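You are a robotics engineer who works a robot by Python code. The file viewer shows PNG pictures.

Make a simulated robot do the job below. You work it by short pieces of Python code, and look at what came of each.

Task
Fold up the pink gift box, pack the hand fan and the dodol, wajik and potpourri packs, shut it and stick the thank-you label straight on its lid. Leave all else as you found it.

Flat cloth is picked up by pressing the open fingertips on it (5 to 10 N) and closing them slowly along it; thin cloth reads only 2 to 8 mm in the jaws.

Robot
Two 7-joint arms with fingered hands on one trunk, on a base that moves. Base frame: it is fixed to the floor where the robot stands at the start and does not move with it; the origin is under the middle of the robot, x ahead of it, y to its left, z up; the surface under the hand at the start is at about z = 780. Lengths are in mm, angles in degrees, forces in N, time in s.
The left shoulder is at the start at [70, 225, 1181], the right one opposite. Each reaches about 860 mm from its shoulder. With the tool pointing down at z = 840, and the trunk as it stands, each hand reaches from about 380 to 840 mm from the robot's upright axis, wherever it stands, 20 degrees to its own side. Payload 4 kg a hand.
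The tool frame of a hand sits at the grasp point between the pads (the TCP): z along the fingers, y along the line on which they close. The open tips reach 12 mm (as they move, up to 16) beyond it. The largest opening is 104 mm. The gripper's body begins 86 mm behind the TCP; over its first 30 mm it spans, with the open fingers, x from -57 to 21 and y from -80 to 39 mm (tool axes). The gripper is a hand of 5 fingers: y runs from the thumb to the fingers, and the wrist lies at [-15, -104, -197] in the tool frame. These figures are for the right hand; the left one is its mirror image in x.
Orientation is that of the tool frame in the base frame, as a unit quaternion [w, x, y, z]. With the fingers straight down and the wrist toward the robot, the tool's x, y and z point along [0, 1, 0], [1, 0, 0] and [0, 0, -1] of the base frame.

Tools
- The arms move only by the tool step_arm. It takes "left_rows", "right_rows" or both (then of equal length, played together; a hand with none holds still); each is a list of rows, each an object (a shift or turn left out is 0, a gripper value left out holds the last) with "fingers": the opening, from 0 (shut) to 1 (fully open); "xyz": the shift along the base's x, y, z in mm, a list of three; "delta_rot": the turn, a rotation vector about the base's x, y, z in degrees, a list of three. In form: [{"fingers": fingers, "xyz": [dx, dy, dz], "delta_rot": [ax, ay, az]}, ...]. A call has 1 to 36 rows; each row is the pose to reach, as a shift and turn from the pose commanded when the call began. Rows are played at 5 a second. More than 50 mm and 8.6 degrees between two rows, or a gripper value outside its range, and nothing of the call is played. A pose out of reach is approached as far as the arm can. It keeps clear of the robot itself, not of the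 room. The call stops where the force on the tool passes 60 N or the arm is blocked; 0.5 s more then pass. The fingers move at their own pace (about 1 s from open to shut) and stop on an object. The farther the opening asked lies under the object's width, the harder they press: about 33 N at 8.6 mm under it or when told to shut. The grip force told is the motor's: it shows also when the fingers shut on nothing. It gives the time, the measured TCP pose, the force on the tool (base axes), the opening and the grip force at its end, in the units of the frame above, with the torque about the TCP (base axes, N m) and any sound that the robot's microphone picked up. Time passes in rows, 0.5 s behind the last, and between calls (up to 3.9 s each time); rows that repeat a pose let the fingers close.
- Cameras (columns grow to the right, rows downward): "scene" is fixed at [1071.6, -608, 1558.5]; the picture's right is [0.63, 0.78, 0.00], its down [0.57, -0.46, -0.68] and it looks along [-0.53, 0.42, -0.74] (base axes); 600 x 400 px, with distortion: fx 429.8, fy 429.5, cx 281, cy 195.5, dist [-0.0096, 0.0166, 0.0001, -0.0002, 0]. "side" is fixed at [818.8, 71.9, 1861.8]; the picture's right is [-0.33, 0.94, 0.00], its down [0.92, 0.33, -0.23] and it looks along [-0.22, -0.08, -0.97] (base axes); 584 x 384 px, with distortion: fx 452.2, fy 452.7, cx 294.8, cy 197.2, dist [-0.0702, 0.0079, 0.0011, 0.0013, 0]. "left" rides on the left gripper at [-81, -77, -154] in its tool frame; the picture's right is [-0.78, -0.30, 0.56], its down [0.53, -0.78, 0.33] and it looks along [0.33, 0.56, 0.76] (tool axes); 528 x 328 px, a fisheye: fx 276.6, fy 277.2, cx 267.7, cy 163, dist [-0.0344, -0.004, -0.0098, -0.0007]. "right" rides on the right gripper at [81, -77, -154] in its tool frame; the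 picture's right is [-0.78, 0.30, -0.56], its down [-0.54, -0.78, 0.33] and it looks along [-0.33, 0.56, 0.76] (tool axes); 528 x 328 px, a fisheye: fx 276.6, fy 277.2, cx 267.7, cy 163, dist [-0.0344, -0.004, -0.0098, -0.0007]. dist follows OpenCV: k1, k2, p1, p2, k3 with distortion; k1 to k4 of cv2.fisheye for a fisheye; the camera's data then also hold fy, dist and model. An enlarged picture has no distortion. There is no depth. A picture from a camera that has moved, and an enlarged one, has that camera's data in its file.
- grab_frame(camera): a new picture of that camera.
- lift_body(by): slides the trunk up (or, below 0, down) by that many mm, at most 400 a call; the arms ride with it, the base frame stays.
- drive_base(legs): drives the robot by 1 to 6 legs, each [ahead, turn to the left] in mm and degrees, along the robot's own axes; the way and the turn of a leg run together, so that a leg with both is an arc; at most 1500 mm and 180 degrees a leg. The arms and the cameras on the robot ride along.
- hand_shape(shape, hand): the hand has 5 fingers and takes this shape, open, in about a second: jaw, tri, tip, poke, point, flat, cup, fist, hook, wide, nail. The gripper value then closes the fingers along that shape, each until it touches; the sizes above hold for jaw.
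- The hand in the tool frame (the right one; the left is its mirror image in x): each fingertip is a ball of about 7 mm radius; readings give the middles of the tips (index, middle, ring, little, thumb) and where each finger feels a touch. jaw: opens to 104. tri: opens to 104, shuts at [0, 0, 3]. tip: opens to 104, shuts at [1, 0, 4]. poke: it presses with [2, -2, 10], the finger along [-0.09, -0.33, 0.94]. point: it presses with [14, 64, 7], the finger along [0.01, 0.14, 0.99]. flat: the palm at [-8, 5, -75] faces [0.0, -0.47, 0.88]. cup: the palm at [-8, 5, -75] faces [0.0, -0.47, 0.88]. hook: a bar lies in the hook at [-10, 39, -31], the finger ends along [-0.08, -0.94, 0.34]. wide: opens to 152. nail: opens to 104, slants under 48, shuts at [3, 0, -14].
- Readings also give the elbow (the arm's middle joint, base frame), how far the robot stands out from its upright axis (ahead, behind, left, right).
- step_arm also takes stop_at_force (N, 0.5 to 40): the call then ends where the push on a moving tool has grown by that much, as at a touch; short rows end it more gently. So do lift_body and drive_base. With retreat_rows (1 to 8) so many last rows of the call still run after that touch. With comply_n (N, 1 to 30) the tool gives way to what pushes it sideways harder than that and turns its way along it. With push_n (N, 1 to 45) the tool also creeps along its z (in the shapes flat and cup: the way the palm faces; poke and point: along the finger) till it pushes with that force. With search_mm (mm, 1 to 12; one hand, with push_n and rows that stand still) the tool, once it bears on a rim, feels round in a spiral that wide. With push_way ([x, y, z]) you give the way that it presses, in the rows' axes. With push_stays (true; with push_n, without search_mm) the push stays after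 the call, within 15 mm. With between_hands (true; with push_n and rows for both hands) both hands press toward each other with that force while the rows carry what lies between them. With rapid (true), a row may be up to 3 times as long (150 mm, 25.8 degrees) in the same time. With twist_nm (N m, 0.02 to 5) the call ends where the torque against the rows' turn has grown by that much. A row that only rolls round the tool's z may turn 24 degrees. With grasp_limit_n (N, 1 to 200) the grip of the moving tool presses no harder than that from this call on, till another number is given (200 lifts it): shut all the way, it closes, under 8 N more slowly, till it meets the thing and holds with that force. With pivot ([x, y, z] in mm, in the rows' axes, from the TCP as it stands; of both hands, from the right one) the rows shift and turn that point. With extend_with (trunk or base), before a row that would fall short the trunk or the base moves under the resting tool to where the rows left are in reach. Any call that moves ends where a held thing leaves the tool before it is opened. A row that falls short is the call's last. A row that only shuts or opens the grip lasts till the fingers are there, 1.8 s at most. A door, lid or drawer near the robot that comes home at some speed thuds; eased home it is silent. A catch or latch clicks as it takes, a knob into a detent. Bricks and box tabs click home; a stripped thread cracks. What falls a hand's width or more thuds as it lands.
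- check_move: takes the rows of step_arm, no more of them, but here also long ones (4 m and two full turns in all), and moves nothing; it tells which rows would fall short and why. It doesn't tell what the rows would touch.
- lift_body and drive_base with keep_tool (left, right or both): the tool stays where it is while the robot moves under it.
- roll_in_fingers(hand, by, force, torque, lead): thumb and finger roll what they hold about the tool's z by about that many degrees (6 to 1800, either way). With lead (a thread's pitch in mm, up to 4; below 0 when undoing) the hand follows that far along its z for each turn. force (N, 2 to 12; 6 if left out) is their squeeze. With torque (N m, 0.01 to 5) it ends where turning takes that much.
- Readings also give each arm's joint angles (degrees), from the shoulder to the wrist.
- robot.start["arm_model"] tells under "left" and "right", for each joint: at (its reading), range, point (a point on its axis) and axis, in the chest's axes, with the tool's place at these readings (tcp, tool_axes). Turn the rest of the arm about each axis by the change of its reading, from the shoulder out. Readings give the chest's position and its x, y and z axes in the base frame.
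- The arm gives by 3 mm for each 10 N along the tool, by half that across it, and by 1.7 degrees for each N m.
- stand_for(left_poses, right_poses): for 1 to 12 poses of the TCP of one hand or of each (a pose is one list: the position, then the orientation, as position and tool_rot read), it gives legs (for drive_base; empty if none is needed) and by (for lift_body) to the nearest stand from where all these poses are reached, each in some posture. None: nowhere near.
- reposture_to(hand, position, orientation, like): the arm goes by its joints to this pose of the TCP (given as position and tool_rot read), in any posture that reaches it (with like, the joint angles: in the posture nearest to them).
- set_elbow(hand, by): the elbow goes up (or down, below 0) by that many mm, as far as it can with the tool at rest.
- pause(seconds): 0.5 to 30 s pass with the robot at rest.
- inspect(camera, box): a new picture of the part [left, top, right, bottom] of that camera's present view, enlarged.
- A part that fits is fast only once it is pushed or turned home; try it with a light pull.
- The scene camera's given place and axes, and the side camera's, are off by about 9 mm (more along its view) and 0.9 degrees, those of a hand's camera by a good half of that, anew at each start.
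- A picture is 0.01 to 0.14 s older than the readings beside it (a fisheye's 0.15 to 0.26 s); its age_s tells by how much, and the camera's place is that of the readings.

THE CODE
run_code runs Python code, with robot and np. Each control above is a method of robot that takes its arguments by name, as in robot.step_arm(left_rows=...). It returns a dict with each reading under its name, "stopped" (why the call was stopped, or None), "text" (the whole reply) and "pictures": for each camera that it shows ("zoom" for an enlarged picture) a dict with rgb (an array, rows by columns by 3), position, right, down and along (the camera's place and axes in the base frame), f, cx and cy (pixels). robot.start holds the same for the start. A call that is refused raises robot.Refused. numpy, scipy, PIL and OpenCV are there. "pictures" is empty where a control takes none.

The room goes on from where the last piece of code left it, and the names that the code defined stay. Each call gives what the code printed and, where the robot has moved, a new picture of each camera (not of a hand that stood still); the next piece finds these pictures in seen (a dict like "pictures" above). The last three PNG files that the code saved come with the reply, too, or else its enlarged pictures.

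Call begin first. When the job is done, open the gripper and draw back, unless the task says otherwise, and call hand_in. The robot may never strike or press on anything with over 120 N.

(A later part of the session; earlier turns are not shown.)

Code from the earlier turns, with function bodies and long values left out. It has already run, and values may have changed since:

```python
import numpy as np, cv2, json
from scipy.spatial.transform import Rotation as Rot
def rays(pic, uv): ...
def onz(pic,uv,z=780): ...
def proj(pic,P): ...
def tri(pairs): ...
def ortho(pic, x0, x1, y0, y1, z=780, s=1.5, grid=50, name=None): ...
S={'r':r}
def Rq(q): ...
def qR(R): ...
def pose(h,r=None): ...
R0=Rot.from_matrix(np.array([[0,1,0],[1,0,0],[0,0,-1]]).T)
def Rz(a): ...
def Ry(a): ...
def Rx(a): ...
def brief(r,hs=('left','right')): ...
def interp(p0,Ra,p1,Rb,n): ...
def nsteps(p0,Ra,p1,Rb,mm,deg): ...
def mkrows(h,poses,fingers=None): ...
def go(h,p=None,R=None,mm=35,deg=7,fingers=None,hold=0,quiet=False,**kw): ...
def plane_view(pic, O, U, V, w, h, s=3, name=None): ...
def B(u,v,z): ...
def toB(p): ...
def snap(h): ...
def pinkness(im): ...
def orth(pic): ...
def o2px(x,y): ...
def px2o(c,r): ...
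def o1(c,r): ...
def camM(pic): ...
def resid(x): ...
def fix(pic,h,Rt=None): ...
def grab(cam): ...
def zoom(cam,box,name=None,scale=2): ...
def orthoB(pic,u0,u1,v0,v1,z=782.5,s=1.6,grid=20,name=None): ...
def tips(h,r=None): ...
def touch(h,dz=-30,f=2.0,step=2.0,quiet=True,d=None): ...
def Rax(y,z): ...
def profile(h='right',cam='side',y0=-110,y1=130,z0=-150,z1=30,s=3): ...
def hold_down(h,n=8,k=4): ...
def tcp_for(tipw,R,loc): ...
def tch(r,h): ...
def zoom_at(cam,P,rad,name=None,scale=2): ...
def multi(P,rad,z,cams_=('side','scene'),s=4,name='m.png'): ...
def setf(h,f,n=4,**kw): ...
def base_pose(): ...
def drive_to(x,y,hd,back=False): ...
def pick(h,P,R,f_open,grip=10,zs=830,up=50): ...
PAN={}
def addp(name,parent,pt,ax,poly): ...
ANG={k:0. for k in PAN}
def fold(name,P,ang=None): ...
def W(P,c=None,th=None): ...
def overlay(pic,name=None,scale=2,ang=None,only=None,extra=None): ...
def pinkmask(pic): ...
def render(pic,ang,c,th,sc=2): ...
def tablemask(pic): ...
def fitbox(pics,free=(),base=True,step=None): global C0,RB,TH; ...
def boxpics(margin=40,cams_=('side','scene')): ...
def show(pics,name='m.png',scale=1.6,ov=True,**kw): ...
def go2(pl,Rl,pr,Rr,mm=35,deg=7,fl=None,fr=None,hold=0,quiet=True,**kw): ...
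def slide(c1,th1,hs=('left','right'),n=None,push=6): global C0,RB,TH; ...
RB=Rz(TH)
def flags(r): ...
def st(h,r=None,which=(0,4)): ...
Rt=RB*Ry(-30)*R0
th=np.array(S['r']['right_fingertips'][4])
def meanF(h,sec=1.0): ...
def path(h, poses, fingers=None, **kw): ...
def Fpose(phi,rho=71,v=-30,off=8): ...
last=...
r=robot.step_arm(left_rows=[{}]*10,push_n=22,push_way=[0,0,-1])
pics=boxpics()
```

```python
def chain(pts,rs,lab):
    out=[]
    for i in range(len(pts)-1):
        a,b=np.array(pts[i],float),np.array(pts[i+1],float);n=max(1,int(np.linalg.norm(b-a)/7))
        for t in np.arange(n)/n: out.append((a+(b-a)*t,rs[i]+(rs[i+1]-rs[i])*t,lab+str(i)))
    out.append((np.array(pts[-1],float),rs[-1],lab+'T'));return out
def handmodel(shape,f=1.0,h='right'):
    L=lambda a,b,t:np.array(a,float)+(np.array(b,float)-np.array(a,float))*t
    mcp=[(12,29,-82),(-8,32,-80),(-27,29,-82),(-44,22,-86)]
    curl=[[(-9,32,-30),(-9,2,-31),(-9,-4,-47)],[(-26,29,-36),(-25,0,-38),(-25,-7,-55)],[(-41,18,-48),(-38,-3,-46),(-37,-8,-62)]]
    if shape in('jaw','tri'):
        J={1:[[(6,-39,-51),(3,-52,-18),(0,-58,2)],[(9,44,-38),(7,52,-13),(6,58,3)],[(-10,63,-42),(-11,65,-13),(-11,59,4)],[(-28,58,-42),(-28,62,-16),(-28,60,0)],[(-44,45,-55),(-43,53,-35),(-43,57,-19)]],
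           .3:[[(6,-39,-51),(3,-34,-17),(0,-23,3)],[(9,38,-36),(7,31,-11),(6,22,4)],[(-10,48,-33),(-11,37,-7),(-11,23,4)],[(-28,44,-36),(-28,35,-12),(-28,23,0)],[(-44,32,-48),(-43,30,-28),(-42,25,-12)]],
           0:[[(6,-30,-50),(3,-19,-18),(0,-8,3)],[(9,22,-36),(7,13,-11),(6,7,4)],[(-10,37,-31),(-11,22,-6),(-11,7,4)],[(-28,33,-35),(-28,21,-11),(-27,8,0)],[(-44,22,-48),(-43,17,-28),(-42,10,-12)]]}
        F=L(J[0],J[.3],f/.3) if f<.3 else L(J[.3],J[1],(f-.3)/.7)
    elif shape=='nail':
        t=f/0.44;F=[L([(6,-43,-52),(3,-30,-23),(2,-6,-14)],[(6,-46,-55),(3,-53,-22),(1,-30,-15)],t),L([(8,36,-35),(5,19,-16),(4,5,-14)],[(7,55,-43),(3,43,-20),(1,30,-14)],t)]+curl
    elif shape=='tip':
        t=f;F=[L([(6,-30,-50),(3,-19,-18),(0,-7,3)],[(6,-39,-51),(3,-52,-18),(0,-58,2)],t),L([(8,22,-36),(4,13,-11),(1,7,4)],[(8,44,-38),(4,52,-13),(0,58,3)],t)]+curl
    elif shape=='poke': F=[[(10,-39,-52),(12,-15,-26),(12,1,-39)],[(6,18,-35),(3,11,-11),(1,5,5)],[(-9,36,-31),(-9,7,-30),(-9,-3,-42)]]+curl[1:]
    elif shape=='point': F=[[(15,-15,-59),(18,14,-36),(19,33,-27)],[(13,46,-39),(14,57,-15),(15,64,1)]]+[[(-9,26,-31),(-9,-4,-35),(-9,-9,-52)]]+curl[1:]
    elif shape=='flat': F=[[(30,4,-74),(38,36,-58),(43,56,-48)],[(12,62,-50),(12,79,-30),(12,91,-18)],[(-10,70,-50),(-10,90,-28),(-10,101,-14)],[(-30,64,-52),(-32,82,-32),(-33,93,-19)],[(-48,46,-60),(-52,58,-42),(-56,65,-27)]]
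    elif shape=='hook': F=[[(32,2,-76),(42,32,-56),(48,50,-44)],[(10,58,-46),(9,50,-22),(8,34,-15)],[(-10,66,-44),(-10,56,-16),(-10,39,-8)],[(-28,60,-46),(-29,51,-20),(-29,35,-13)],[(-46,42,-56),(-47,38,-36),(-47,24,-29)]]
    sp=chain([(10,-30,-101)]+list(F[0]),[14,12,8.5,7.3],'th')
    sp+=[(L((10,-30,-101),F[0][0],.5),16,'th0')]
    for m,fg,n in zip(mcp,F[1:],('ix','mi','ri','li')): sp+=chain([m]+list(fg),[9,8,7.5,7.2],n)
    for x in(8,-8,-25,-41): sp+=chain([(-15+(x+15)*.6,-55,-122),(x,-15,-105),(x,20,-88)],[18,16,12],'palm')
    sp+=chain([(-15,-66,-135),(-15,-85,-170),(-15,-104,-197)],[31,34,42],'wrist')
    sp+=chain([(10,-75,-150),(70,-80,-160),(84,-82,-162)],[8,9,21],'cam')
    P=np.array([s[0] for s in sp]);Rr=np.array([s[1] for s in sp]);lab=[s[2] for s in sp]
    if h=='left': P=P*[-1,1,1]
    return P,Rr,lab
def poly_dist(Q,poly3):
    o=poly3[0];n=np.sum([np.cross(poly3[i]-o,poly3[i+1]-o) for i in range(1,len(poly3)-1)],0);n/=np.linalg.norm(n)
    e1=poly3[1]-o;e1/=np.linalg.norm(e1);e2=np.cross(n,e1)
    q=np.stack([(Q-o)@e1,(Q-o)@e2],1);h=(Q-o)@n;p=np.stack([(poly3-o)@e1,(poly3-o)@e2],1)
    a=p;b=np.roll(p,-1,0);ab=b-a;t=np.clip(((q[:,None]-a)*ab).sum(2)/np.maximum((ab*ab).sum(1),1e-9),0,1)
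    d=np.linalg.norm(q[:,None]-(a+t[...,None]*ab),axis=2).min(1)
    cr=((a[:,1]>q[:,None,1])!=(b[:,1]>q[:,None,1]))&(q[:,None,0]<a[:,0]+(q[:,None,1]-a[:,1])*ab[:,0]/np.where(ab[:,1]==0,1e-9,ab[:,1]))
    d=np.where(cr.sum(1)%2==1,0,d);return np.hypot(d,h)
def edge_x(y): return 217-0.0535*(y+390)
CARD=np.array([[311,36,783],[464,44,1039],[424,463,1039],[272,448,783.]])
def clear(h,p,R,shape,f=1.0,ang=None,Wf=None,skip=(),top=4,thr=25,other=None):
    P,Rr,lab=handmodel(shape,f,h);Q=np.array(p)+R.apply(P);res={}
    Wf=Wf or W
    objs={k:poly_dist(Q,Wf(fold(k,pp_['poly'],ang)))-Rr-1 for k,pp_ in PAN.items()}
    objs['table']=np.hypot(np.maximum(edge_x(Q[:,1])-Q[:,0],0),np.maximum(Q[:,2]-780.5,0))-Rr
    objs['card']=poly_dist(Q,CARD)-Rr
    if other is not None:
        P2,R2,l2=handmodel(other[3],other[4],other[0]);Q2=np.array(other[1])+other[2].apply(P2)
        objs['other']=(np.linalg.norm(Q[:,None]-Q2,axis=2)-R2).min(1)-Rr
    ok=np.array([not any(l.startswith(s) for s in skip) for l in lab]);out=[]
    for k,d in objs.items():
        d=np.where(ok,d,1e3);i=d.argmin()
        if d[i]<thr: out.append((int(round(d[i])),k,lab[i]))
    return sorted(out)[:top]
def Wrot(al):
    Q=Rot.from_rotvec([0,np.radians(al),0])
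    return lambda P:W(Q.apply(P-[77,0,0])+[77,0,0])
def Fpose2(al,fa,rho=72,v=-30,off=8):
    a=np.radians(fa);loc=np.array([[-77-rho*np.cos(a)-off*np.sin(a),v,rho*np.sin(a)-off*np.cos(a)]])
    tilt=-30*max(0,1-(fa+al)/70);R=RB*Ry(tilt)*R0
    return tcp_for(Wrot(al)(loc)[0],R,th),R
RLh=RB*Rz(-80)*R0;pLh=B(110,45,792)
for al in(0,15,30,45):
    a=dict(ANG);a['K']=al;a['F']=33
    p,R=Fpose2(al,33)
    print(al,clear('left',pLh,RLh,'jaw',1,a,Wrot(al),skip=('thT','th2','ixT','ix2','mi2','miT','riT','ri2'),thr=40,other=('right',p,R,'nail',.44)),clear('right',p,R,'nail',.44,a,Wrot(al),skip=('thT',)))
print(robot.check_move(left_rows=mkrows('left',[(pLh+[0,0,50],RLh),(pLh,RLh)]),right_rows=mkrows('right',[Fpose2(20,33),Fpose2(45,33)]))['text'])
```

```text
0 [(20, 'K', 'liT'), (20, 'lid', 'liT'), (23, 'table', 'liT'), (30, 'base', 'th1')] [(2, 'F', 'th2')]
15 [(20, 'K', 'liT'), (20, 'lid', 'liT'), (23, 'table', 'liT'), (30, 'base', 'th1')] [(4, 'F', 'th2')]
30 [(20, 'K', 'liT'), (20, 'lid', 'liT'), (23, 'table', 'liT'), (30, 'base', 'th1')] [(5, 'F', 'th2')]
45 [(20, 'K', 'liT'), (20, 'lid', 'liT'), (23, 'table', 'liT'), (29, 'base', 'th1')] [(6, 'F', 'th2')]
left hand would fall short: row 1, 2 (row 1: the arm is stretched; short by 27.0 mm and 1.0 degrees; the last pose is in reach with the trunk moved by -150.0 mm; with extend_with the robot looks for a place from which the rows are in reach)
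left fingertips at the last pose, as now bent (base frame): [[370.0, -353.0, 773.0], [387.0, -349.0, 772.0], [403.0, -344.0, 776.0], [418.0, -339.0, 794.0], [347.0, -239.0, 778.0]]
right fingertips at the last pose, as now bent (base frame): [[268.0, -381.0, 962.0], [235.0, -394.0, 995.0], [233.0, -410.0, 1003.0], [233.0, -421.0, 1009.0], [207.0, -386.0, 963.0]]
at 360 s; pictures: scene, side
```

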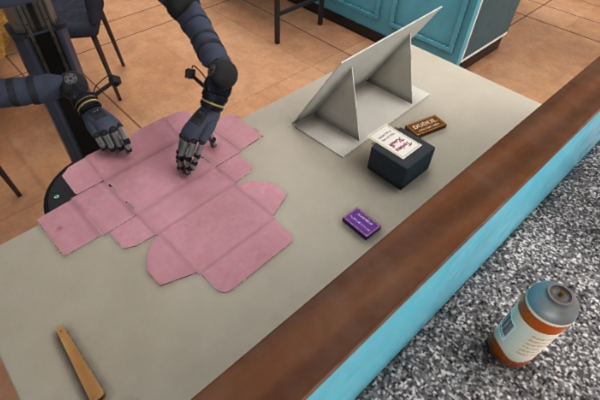

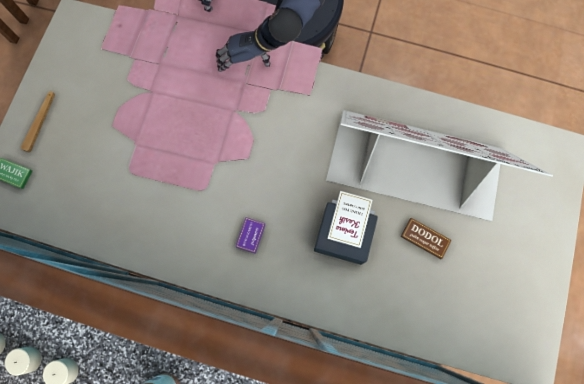

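```python
go('right',tcp_for(B(-185,-30,790),Rt,th),Rt,quiet=True,mm=15)
go('right',tcp_for(B(-185,-30,900),Rt,th),Rt,quiet=True)
go('left',pose('left')[0]+[0,0,90],quiet=True,mm=20)
r=robot.drive_base(legs=[[75,0]]);S['r']=r;print(base_pose())
pics=boxpics();fitbox(pics,free=('F',))
RLh=RB*Rz(-80)*R0;pLh=B(108,45,792)
print(robot.check_move(left_rows=mkrows('left',[(pLh+[0,0,50],RLh),(pLh,RLh),(pLh,RLh)]),right_rows=mkrows('right',[Fpose2(0,20),Fpose2(20,33),Fpose2(45,33)]))['text'])
show(pics)
```

```text
(array([-266.1, -387.2]), np.float64(-0.3380411767591411))
C0 [ 258.72 -353.48] TH 5.1 {'F': 23.9}
every row is in reach
left fingertips at the last pose, as now bent (base frame): [[373.0, -357.0, 788.0], [390.0, -353.0, 787.0], [406.0, -348.0, 791.0], [420.0, -343.0, 810.0], [348.0, -241.0, 789.0]]
right fingertips at the last pose, as now bent (base frame): [[266.0, -384.0, 961.0], [235.0, -397.0, 994.0], [232.0, -413.0, 1002.0], [232.0, -424.0, 1008.0], [206.0, -389.0, 962.0]]
at 368 s; pictures: scene, right, left, side, m.png
```

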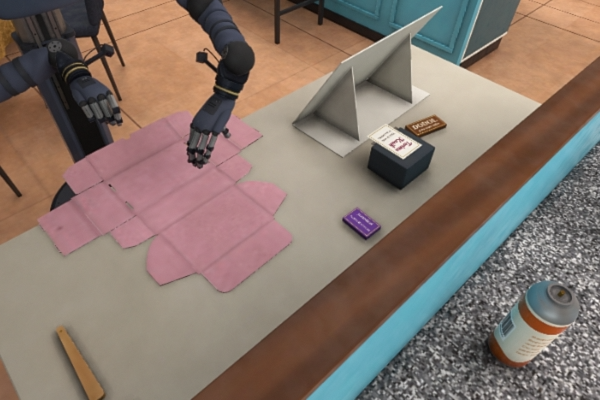

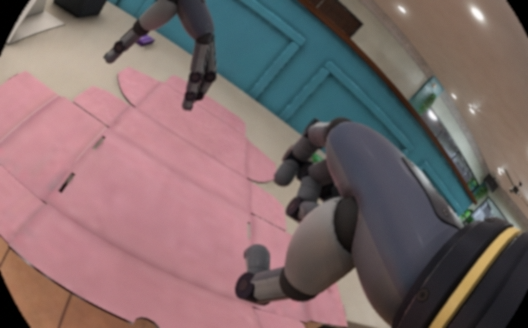

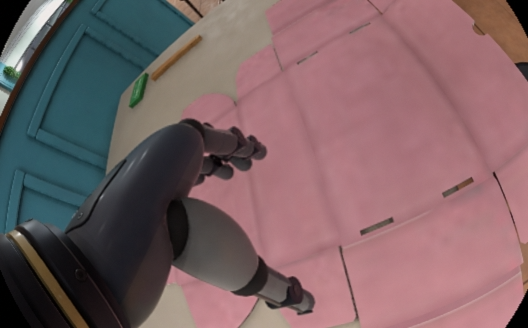

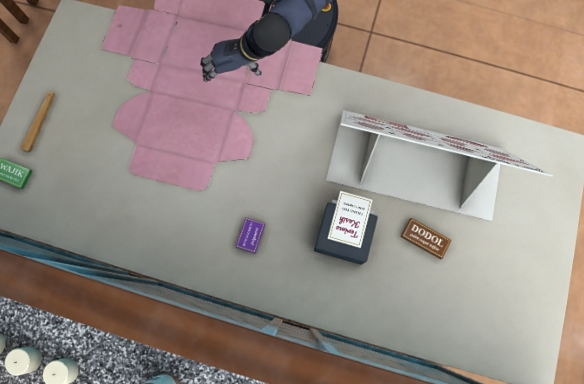

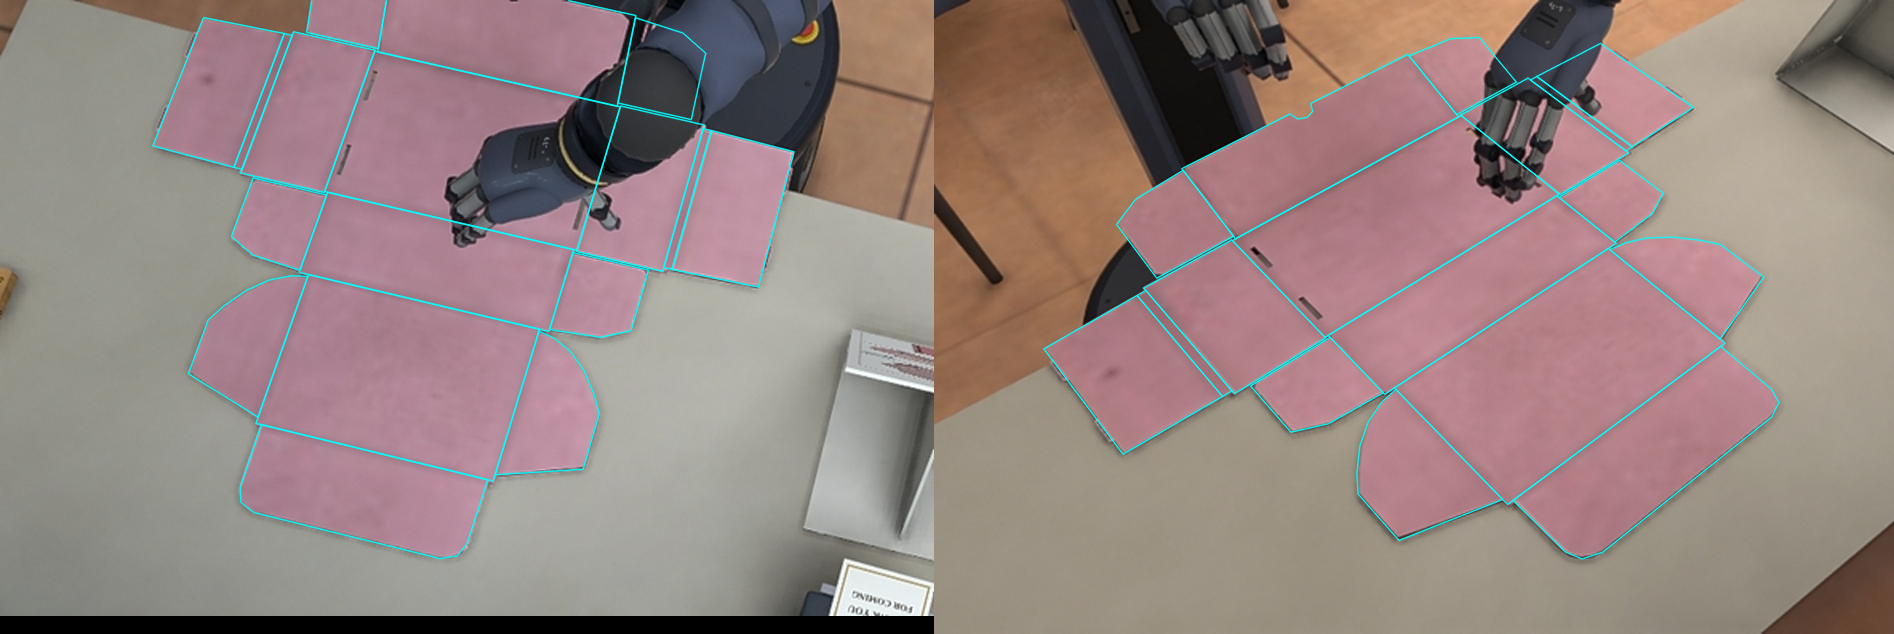

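```python
go('left',pLh+[0,0,40],RLh,quiet=True,fingers=1.0)
go('left',pLh+[0,0,8],RLh,quiet=True,mm=15)
def press(h,n,k=8):
    touch(h,-14,3,1.0)
    r=robot.step_arm(**{h+'_rows':[{}]*k},push_n=n,push_way=[0,0,-1]);S['r']=r;st(h);return r
press('left',15);print(S['r']['left_elbow'])
p,R=Fpose2(0,17,rho=98);go('right',p+[0,0,40],R,quiet=True);go('right',p,R,quiet=True,mm=12,stop_at_force=2);st('right')
p,R=Fpose2(0,20,rho=72);go('right',p,R,quiet=True,mm=5,stop_at_force=2);st('right')
last=0
for al in(6,15,25):
    path('right',[Fpose2(a,24+min(a,8)) for a in np.linspace(last,al,5)]);last=al
    print(al,meanF('right',1),meanF('left',.5));st('right')
def showrot(al,name='m.png'):
    global W
    W0=W;Wr=Wrot(al);Q=Rot.from_rotvec([0,np.radians(al),0])
    pics=boxpics(70)
    W=lambda P,c=None,th=None:W0(Q.apply(P-[77,0,0])+[77,0,0])
    a=dict(ANG);a['K']=al;a['F']=32
    try: show(pics,name,ang=a)
    finally: W=W0
showrot(25)
```

```text
left tcp [110.1  43.4 793.3] tips [[114.2, -15.4, 792.1], [100.2, 102.3, 790.1]] F [-4.6  4.4 17.5] touch [None, [7.5, 61.0, 12.1], None, None, [-0.2, -60.0, 7.9]] w 96.9  
[56.6, -110.9, 1043.2]
right tcp [-141.6  -32.5  804. ] tips [[-119.8, -31.5, 829.0], [-175.4, -31.1, 805.9]] F [ 0.8  0.4 -0.5] touch None w 45.5  
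right tcp [-113.9  -30.9  797. ] tips [[-91.6, -30.1, 821.6], [-147.6, -29.3, 799.6]] F [-0.3  0.3  0.3] touch None w 45.5  
6 [-0.71 -0.25 -0.78] [-1.85  1.6  14.98]
right tcp [-108.6  -31.2  828.7] tips [[-83.6, -30.3, 850.5], [-141.8, -29.9, 834.9]] F [-0.9  0.6 -1.3] touch [None, None, None, None, [1.1, -25.0, -19.7]] w 46.1  
15 [-0.57 -0.03 -1.05] [-1.65  2.51 15.63]
right tcp [-93.2 -30.2 861.1] tips [[-66.4, -29.3, 880.6], [-125.5, -29.3, 870.3]] F [-0.9 -1.  -0.6] touch [None, None, None, None, [1.4, -25.0, -18.3]] w 45.6  
25 [-0.88 -0.07 -1.3 ] [-1.35  2.32 15.72]
right tcp [-75.6 -31.5 895.6] tips [[-47.6, -30.5, 913.2], [-107.3, -30.9, 907.9]] F [-1.  -1.4 -0.2] touch [None, None, None, None, [0.9, -24.2, -17.4]] w 44.8
at 389 s; pictures: scene, right, left, side, m.png
```

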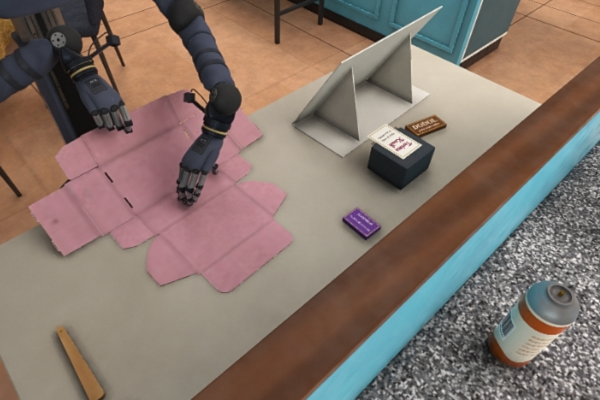

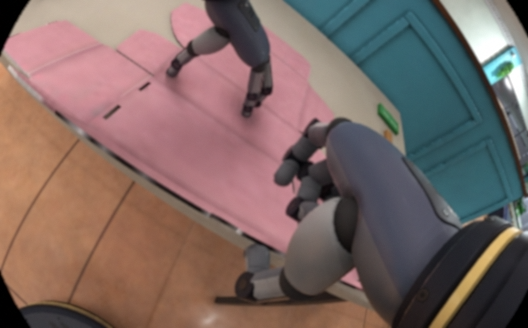

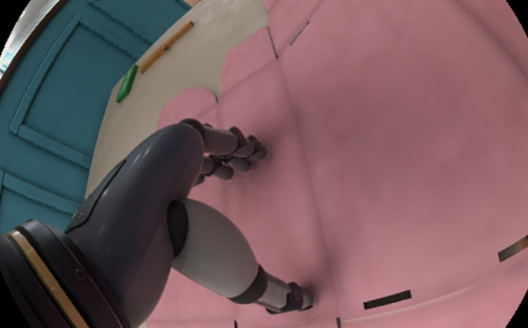

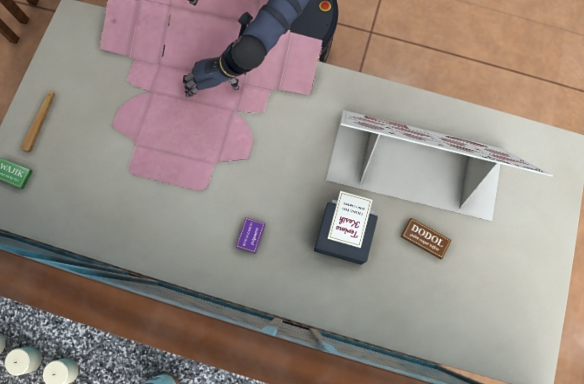

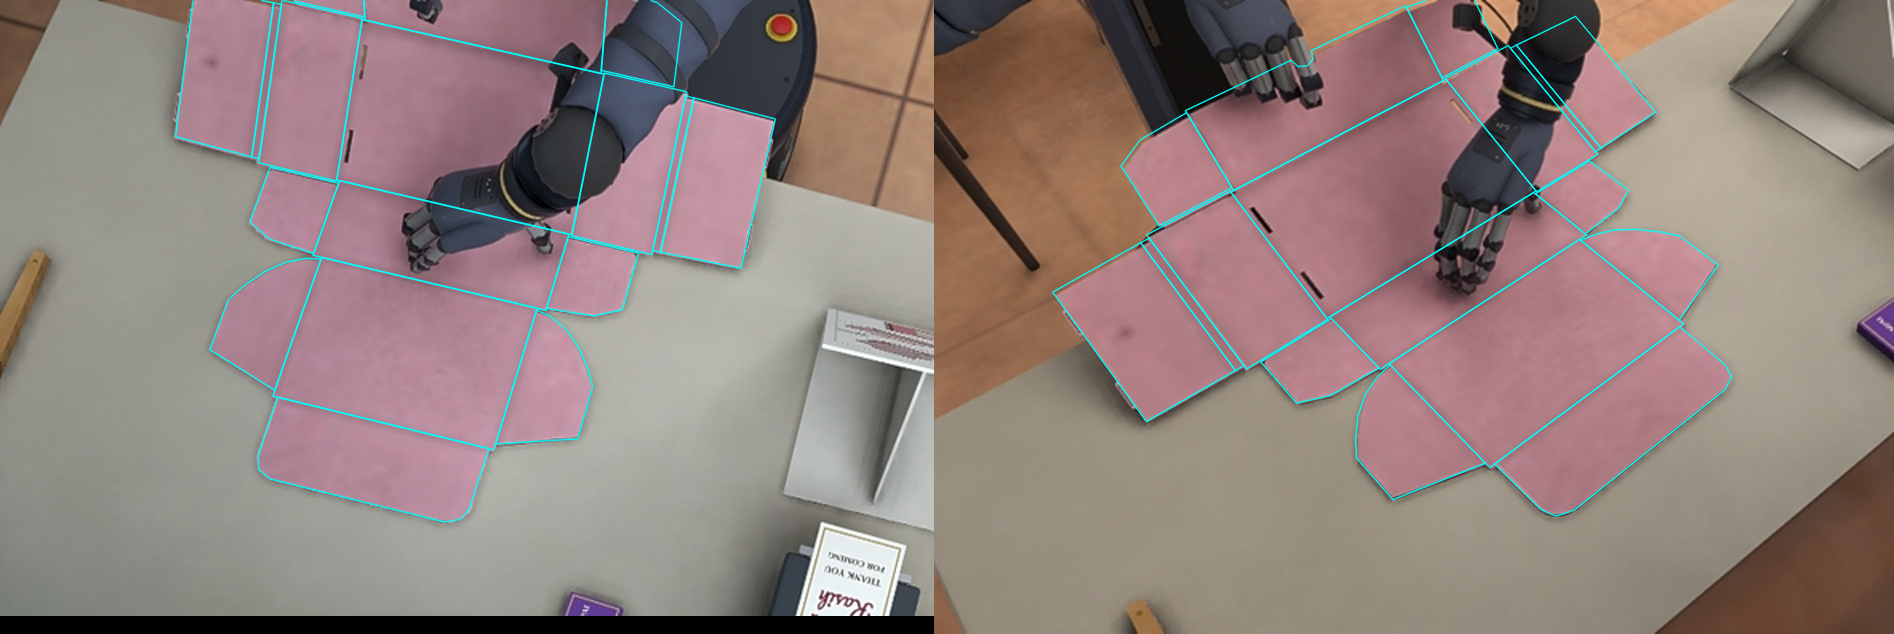

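```python
for al in(35,45):
    path('right',[Fpose2(a,33,rho=70) for a in np.linspace(last,al,5)]);last=al
    print(al,meanF('right',1),meanF('left',.5));st('right')
showrot(45)
```

```text
35 [-1.04  0.53 -0.7 ] [-0.74  0.63 14.8 ]
right tcp [-52.9 -34.3 919.3] tips [[-23.4, -33.3, 934.4], [-82.9, -33.6, 934.6]] F [-2.   2.7  0. ] touch [None, None, None, None, [1.1, -24.4, -17.4]] w 44.7  
45 [-1.2  -0.84 -0.24] [-0.28  1.99 16.  ]
right tcp [-24.9 -30.4 943.3] tips [[4.8, -29.7, 957.9], [-56.9, -28.6, 957.8]] F [-1.8 -0.5 -1.1] touch [None, None, None, None, [1.2, -25.2, -15.9]] w 46.3
at 397 s; pictures: scene, right, side, m.png
```

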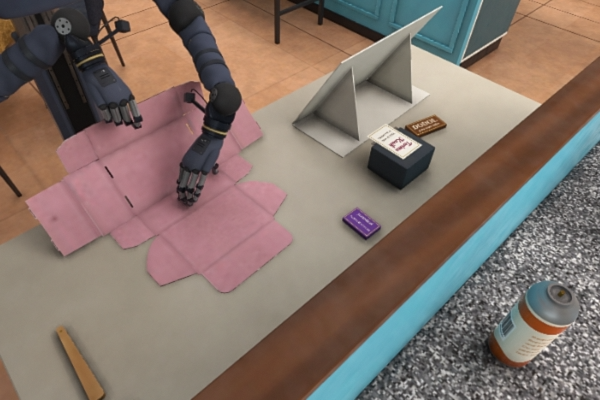

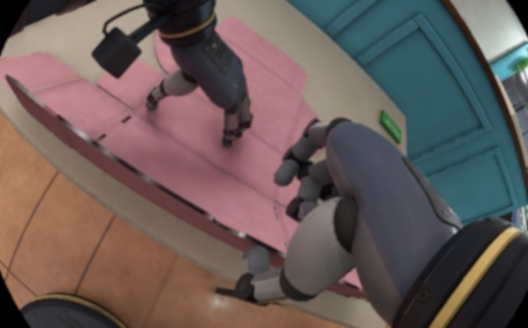

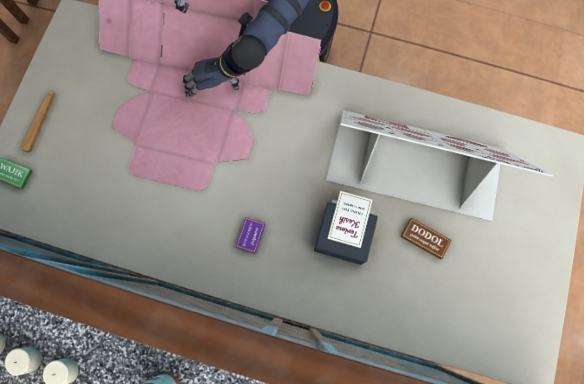

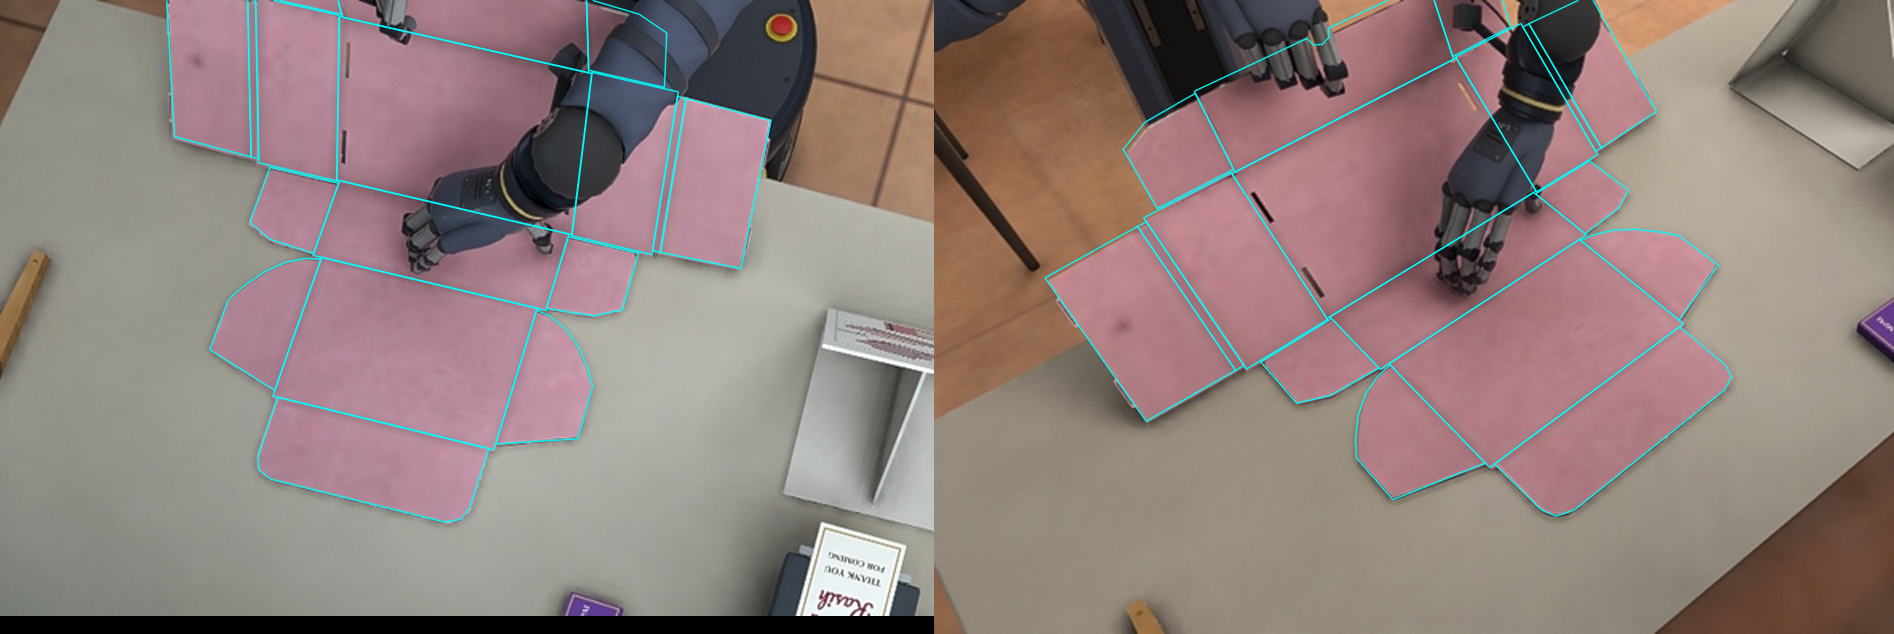

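```python
for al in(35,28,22):
    path('right',[Fpose2(a,26,rho=70) for a in np.linspace(last,al,4)]);last=al
    print(al,meanF('right',1),tch(S['r'],'right'))
p,R=Fpose2(22,22,rho=105);go('right',p,R,quiet=True,mm=10);st('right')
go('right',p+RB.apply([-40,-60,40]),R,quiet=True,mm=15)
showrot(22,'m1.png')
go('left',pose('left')[0]+RB.apply([-15,0,45]),quiet=True,mm=4);st('left')
go('left',pose('left')[0]+RB.apply([-40,60,90]),quiet=True,mm=15);st('left')
ANG['K']=25
pics=boxpics(60);show(pics)
```

```text
35 [-0.7  -0.36 -0.13] [None, None, None, None, [1.6, -23.6, -17.1]]
28 [-0.08 -0.03 -0.14] [None, None, None, None, [0.4, -23.3, -17.6]]
22 [-0.29  0.12 -0.04] None
right tcp [-116.2  -30.4  901.2] tips [[-90.0, -29.6, 921.5], [-149.8, -30.0, 909.9]] F [ 0.5 -0.4 -0.9] touch None w 45.9  
left tcp [ 96.   44.2 829.1] tips [[100.5, -14.5, 826.2], [85.1, 103.6, 826.8]] F [ 0.1 -0.8  0.4] touch None w 101.4  
left tcp [ 53.  105.3 916.8] tips [[57.5, 46.6, 913.9], [42.1, 164.7, 914.5]] F [ 1.1 -0.3 -0.1] touch None w 101.4
at 415 s; pictures: scene, right, left, side, m1.png, m.png
```

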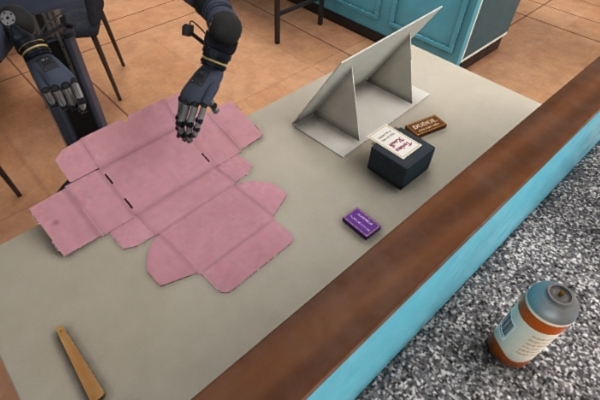

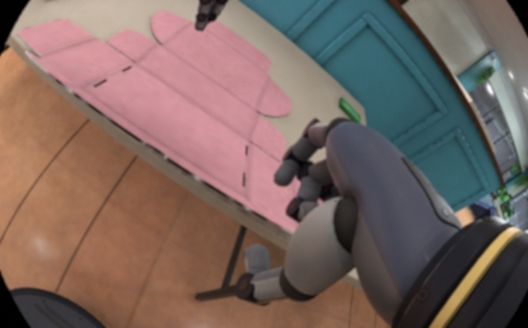

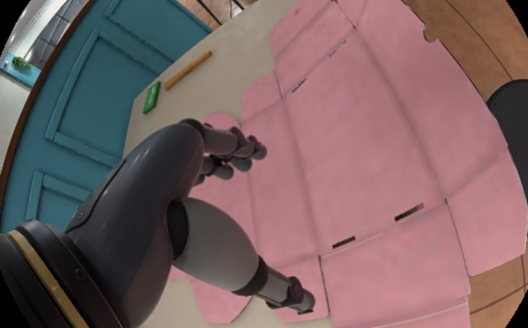

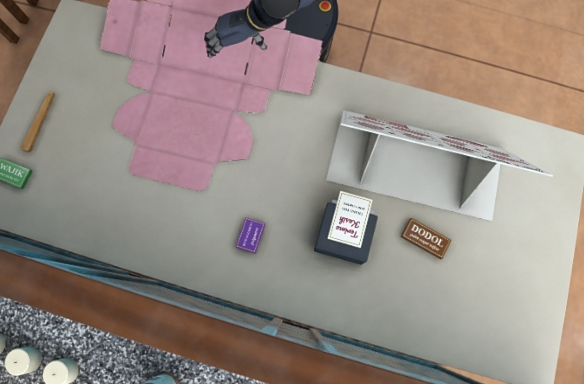

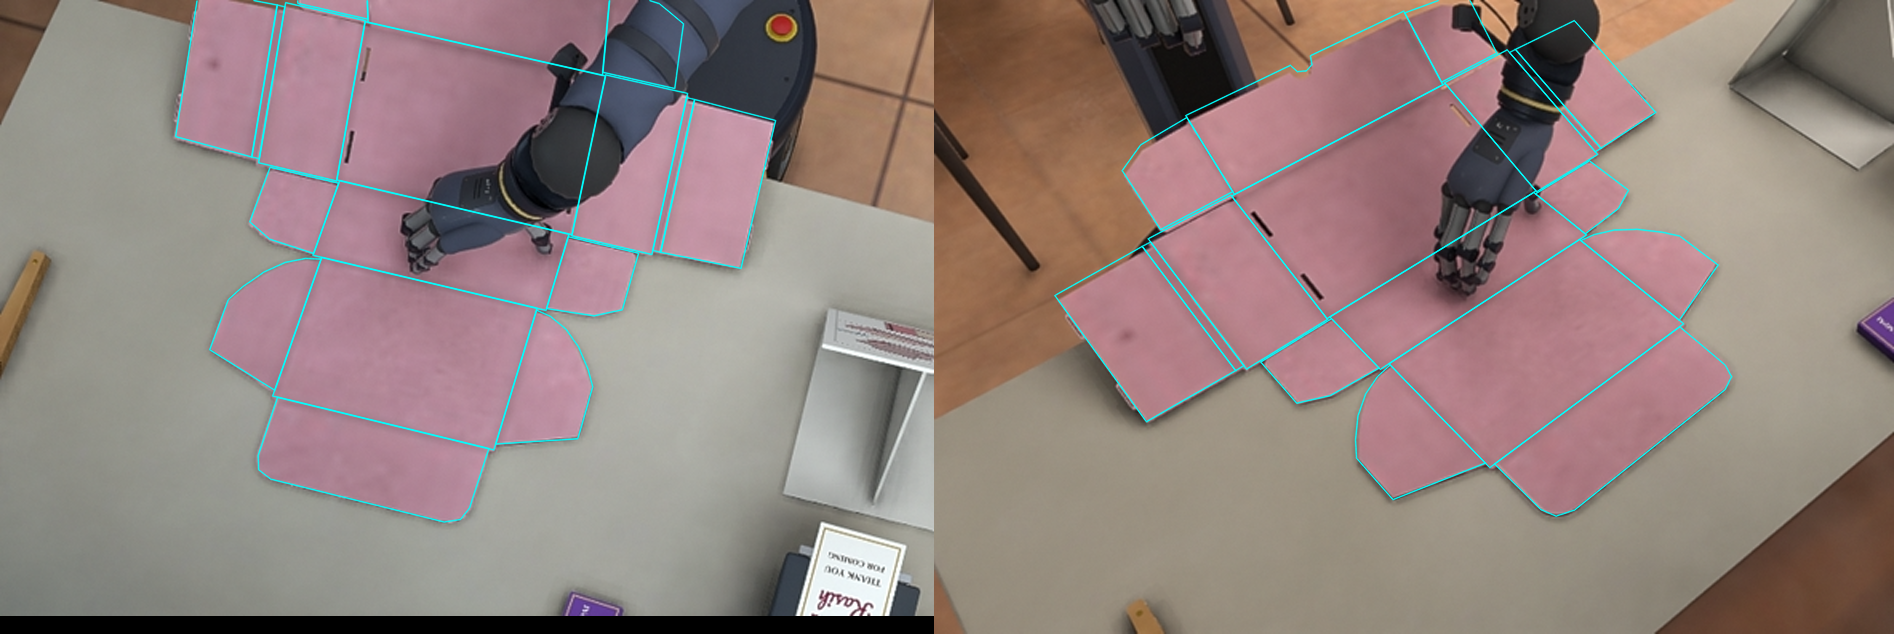

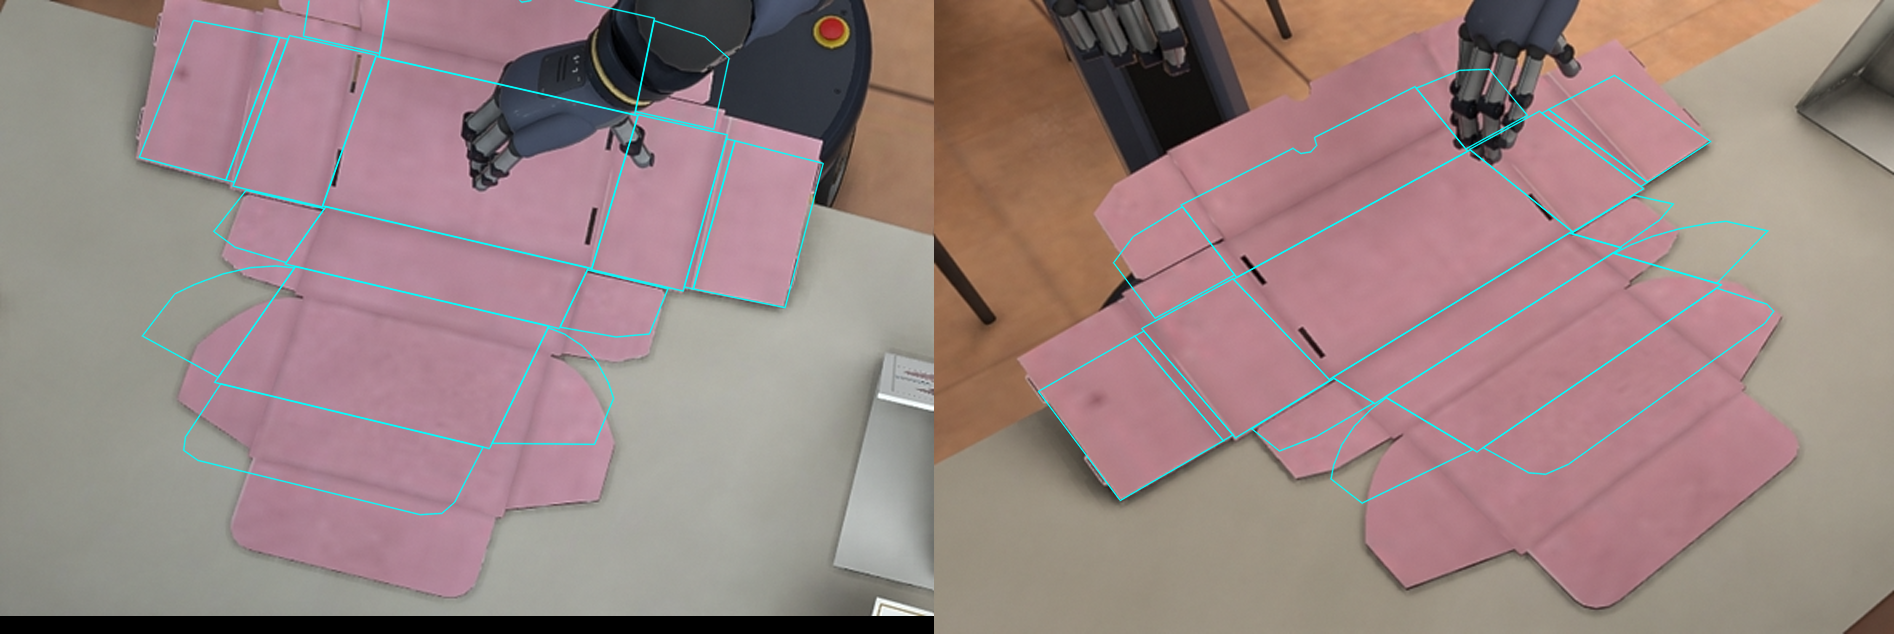

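```python
go2([200,-180,1010],RB*Rz(-50)*R0,[150,-640,1010],RB*Rz(30)*R0)
r=robot.drive_base(legs=[[140,0]]);S['r']=r;print(base_pose())
S['r']=robot.hand_shape(shape='jaw',hand='right')
def Kpose(k,d=195,v=-125,f=0.35,yaw=20,roll=None):
    # fingers behind the lid, pads touching its outer face
    a=np.radians(k);rad=np.array([np.cos(a),0,np.sin(a)]);nout=np.array([np.sin(a),0,-np.cos(a)])
    b=np.radians(k if roll is None else roll);y=np.array([np.sin(b),0,-np.cos(b)]);x=np.array([np.cos(b),0,np.sin(b)])
    z=np.array([0,1.,0])*np.cos(np.radians(yaw))+x*np.sin(np.radians(yaw))
    R=RB*Rax(y,z)
    tip=W(np.array([77,v,0])+rad*d+nout*8.5)
    return tcp_for(tip,R,[-11,7+52*f,4]),R
pLh=B(-8,100,792);RLh=RB*Rz(-70)*R0
ANG['F']=24
for k in(24,45,70,90,115):
    a=dict(ANG);a['K']=k;p,R=Kpose(k,yaw=0)
    print(k,clear('left',pLh,RLh,'jaw',1,a,skip=('thT','th2','ixT','ix2','mi2','miT','riT','ri2','li'),thr=40,other=('right',p,R,'jaw',.35)),clear('right',p,R,'jaw',.35,a,skip=('ixT','miT','riT','liT')))
print(robot.check_move(left_rows=mkrows('left',[(pLh+[0,0,80],RLh),(pLh,RLh)]))['text'])
for yaw in(0,20):
    print(robot.check_move(right_rows=mkrows('right',[Kpose(24,v=-215,yaw=yaw)]+[Kpose(k,yaw=yaw) for k in(24,45,70,90,115)]))['text'])
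```

```text
t 415.6 stopped=None
 left p=[269.0, -223.6, 947.7] q=[0.002, 0.976, 0.216, 0.0] F=[0.0, -0.3, 0.4] M=[0.01, -0.02, 0.02] w=101.4 gf=0.0
   j=[36.4, 36.6, -30.5, 99.3, 69.5, -79.5, -30.3] el=[-15.2, 24.0, 1042.7]
 right p=[123.5, -496.6, 954.6] q=[0.049, 0.629, 0.774, 0.053] F=[-0.6, 0.5, 0.2] M=[-0.02, -0.01, 0.01] w=45.9 gf=0.0
   j=[27.4, 41.6, -57.6, 143.8, 8.3, -92.1, 58.4] el=[-69.1, -819.3, 1026.2]
  * right hand out of reach, approached as far as the arm can: row 2 (row 2: joint 4 at its end (1 is at the shoulder); short by 23.0 mm and 4.0 degrees)
  * left joints allow a turn about the tool's z of: [150.0, -100.0]
  * right joints allow a turn about the tool's z of: [30.0, -270.0]
(array([-119.4, -387.3]), np.float64(-0.051566187638906434))
24 [(21, 'base', 'mi1'), (24, 'oL', 'th1'), (24, 'table', 'mi1')] [(3, 'dR', 'ix2'), (17, 'lid', 'ix2')]
45 [(21, 'base', 'mi1'), (24, 'oL', 'th1'), (24, 'table', 'mi1')] [(3, 'dR', 'ix2'), (17, 'lid', 'ix2')]
70 [(21, 'base', 'mi1'), (24, 'oL', 'th1'), (24, 'table', 'mi1'), (39, 'K', 'ri1')] [(3, 'dR', 'ix2'), (17, 'lid', 'ix2')]
90 [(21, 'base', 'mi1'), (24, 'oL', 'th1'), (24, 'table', 'mi1'), (27, 'lid', 'palmT')] [(3, 'dR', 'ix2'), (17, 'lid', 'ix2')]
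115 [(-20, 'dL', 'wrist1'), (-11, 'lid', 'palm1'), (0, 'K', 'ri0'), (19, 'eKL', 'palm1')] [(3, 'dR', 'ix2'), (17, 'lid', 'ix2')]
every row is in reach
left fingertips at the last pose, as now bent (base frame): [[263.0, -311.0, 789.0], [278.0, -304.0, 788.0], [293.0, -296.0, 792.0], [306.0, -288.0, 811.0], [218.0, -200.0, 790.0]]
every row is in reach
right fingertips at the last pose, as now bent (base frame): [[292.0, -476.0, 993.0], [300.0, -474.0, 978.0], [307.0, -477.0, 962.0], [310.0, -495.0, 947.0], [189.0, -486.0, 938.0]]
every row is in reach
right fingertips at the last pose, as now bent (base frame): [[294.0, -482.0, 992.0], [300.0, -474.0, 978.0], [306.0, -471.0, 962.0], [311.0, -483.0, 943.0], [190.0, -490.0, 937.0]]
at 418 s; pictures: scene, right, left, side
```

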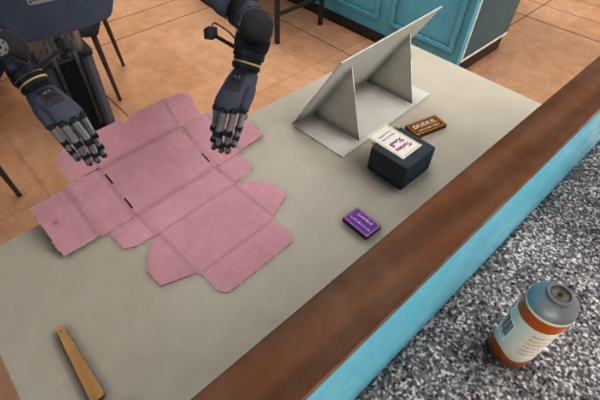

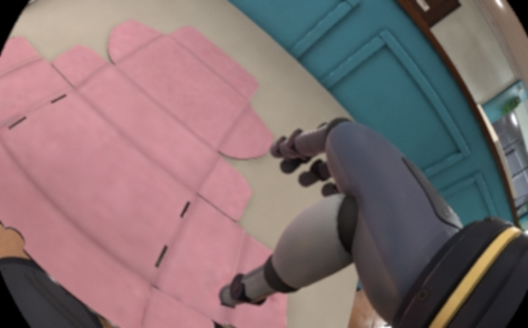

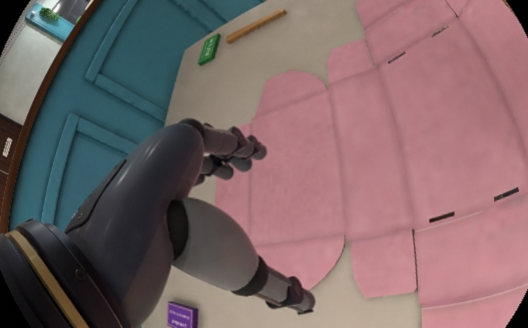

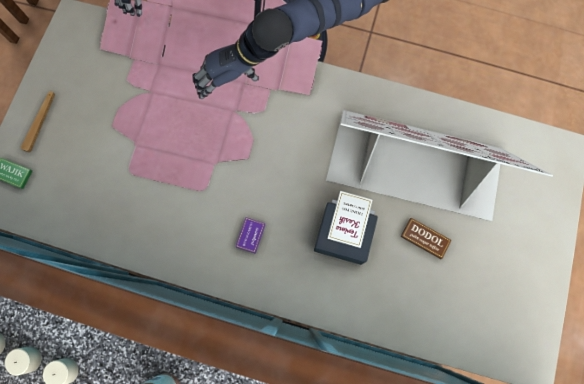

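```python
class Bad(Exception): pass
def guard(r,allow_stop=False):
    if any('out of reach' in f for f in flags(r)): brief(r);raise Bad('reach')
    if r['stopped'] and not allow_stop: brief(r);raise Bad('stopped')
def go(h,p=None,R=None,mm=30,deg=7,fingers=None,hold=0,quiet=True,soft=False,**kw):
    p0,Ra=pose(h); p=p0 if p is None else np.array(p,float); R=Ra if R is None else R
    n=nsteps(p0,Ra,p,R,mm,deg); ps=interp(p0,Ra,p,R,n); ps+= [ps[-1]]*hold
    for i in range(0,len(ps),36):
        r=robot.step_arm(**{h+'_rows':mkrows(h,ps[i:i+36],fingers)},**kw);S['r']=r
        guard(r,soft)
        if r['stopped']: break
    if not quiet: brief(r,(h,))
    return r
def touch(h,dz=-30,f=2.0,step=2.0,d=None):
    p,R=pose(h); d=np.array([0,0,dz]) if d is None else np.array(d,float)
    return go(h,p+d,mm=step,stop_at_force=f,soft=True)
def path(h,poses,fingers=None,soft=False,**kw):
    for i in range(0,len(poses),36):
        fg=fingers[i:i+36] if hasattr(fingers,'__len__') else fingers
        r=robot.step_arm(**{h+'_rows':mkrows(h,poses[i:i+36],fg)},**kw);S['r']=r;guard(r,soft)
        if r['stopped']: break
    return r
def go2(pl,Rl,pr,Rr,mm=30,deg=7,fl=None,fr=None,hold=0,soft=False,**kw):
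    a,Ra=pose('left');b,Rb=pose('right');pl=np.array(pl,float);pr=np.array(pr,float)
    n=max(nsteps(a,Ra,pl,Rl,mm,deg),nsteps(b,Rb,pr,Rr,mm,deg))
    A=interp(a,Ra,pl,Rl,n);Bb=interp(b,Rb,pr,Rr,n);A+=[A[-1]]*hold;Bb+=[Bb[-1]]*hold
    r=robot.step_arm(left_rows=mkrows('left',A,fl),right_rows=mkrows('right',Bb,fr),**kw);S['r']=r;guard(r,soft);return r
def chk(h,poses):
    t=robot.check_move(**{h+'_rows':mkrows(h,poses)})['text'].split('\n')[0];return t
def shape(h,s): S['r']=robot.hand_shape(shape=s,hand=h)
def Hflat(u,v,z,tilt,yaw=-30):
    R=RB*Rz(yaw)*Ry(tilt)*R0;return tcp_for(B(u,v,z),R,[11,104,-16]),R
sk=('ixT','ix2','mi2','miT','riT','ri2','li')
a=dict(ANG);a['K']=24
for tilt in(10,25,35):
    p,R=Hflat(35,10,812,tilt);print(tilt,clear('left',p,R,'flat',1,a,Wrot(24),skip=sk,thr=40),chk('left',[(p,R),Hflat(35,10,789,tilt)]))
for tilt in(5,15,25):
    a['K']=115;p,R=Hflat(35,10,789,tilt);pr,Rr=Kpose(115,yaw=0);print(tilt,clear('left',p,R,'flat',1,a,skip=sk,thr=40,other=('right',pr,Rr,'jaw',.35)),chk('left',[(p,R)]))
```

```text
10 [(11, 'base', 'ix1'), (16, 'F', 'th1'), (36, 'eFL', 'wrist0')] every row is in reach
25 [(19, 'base', 'ix1'), (39, 'F', 'th2')] every row is in reach
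35 [(22, 'base', 'mi1')] every row is in reach
5 [(17, 'base', 'mi1'), (20, 'table', 'mi1'), (27, 'K', 'ri1'), (33, 'lid', 'ri0')] every row is in reach
15 [(15, 'tuck', 'wristT'), (19, 'lid', 'palmT'), (20, 'base', 'mi1'), (22, 'K', 'ri1')] every row is in reach
25 [(-28, 'tuck', 'wristT'), (-1, 'lid', 'wrist0'), (13, 'K', 'ri0'), (22, 'base', 'mi1')] every row is in reach
at 418 s; pictures: scene, side
```

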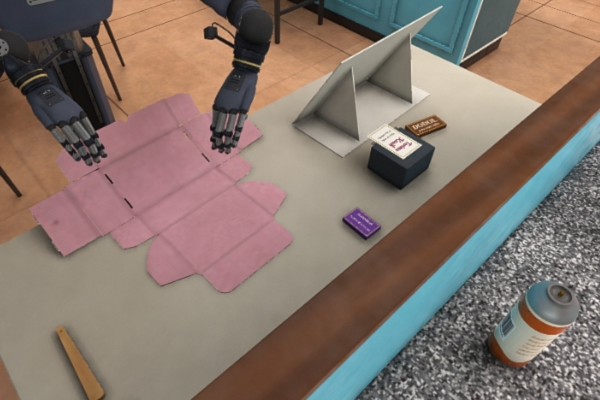

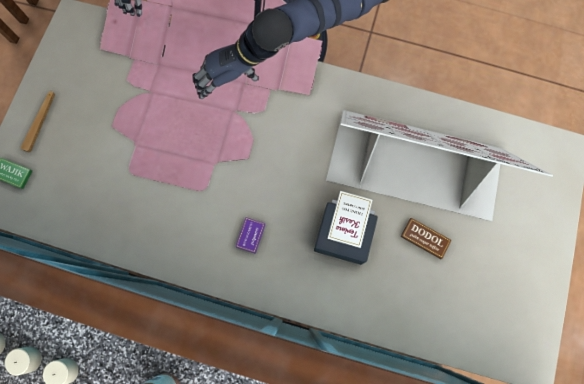

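```python
go('right',[400,-640,1000],RB*Rz(40)*R0)
p,R=Hflat(28,10,900,22);go('left',p,R)
shape('left','flat')
p,R=Hflat(28,10,825,22);go('left',p,R,mm=15)
p,R=Hflat(28,10,794,12);go('left',p,R,mm=4,stop_at_force=4,soft=True);st('left',which=(0,1,2))
p,R=Hflat(28,10,794,5);go('left',p,R,mm=6,deg=2);st('left',which=(0,1,2))
press('left',12,10)
ANG['K']=22
pics=boxpics(60);fitbox(pics,free=('K','F','lid'));show(pics)
```

```text
left tcp [-66.   52.8 799. ] tips [[11.6, -4.0, 799.2], [32.6, 8.5, 794.7], [36.5, 30.3, 801.1]] F [-0.1 -0.5  0.1] touch None w 0.0  
left tcp [-70.   54.2 786.9] tips [[7.4, -3.7, 800.0], [28.2, 10.0, 797.0], [31.5, 32.2, 802.3]] F [0.3 0.1 0.4] touch None w 0.0  
left tcp [-66.9  51.9 769.8] tips [[11.2, -7.6, 792.3], [-37.1, -12.7, 814.7]] F [-1.4  2.  12.1] touch [None, [10.4, 107.5, -16.1], None, None, None] w 0.0  
C0 [ 259.72 -354.96] TH 5.3 {'K': 26.0, 'F': 32.0, 'lid': -16.0}
at 436 s; pictures: scene, right, left, side, m.png
```

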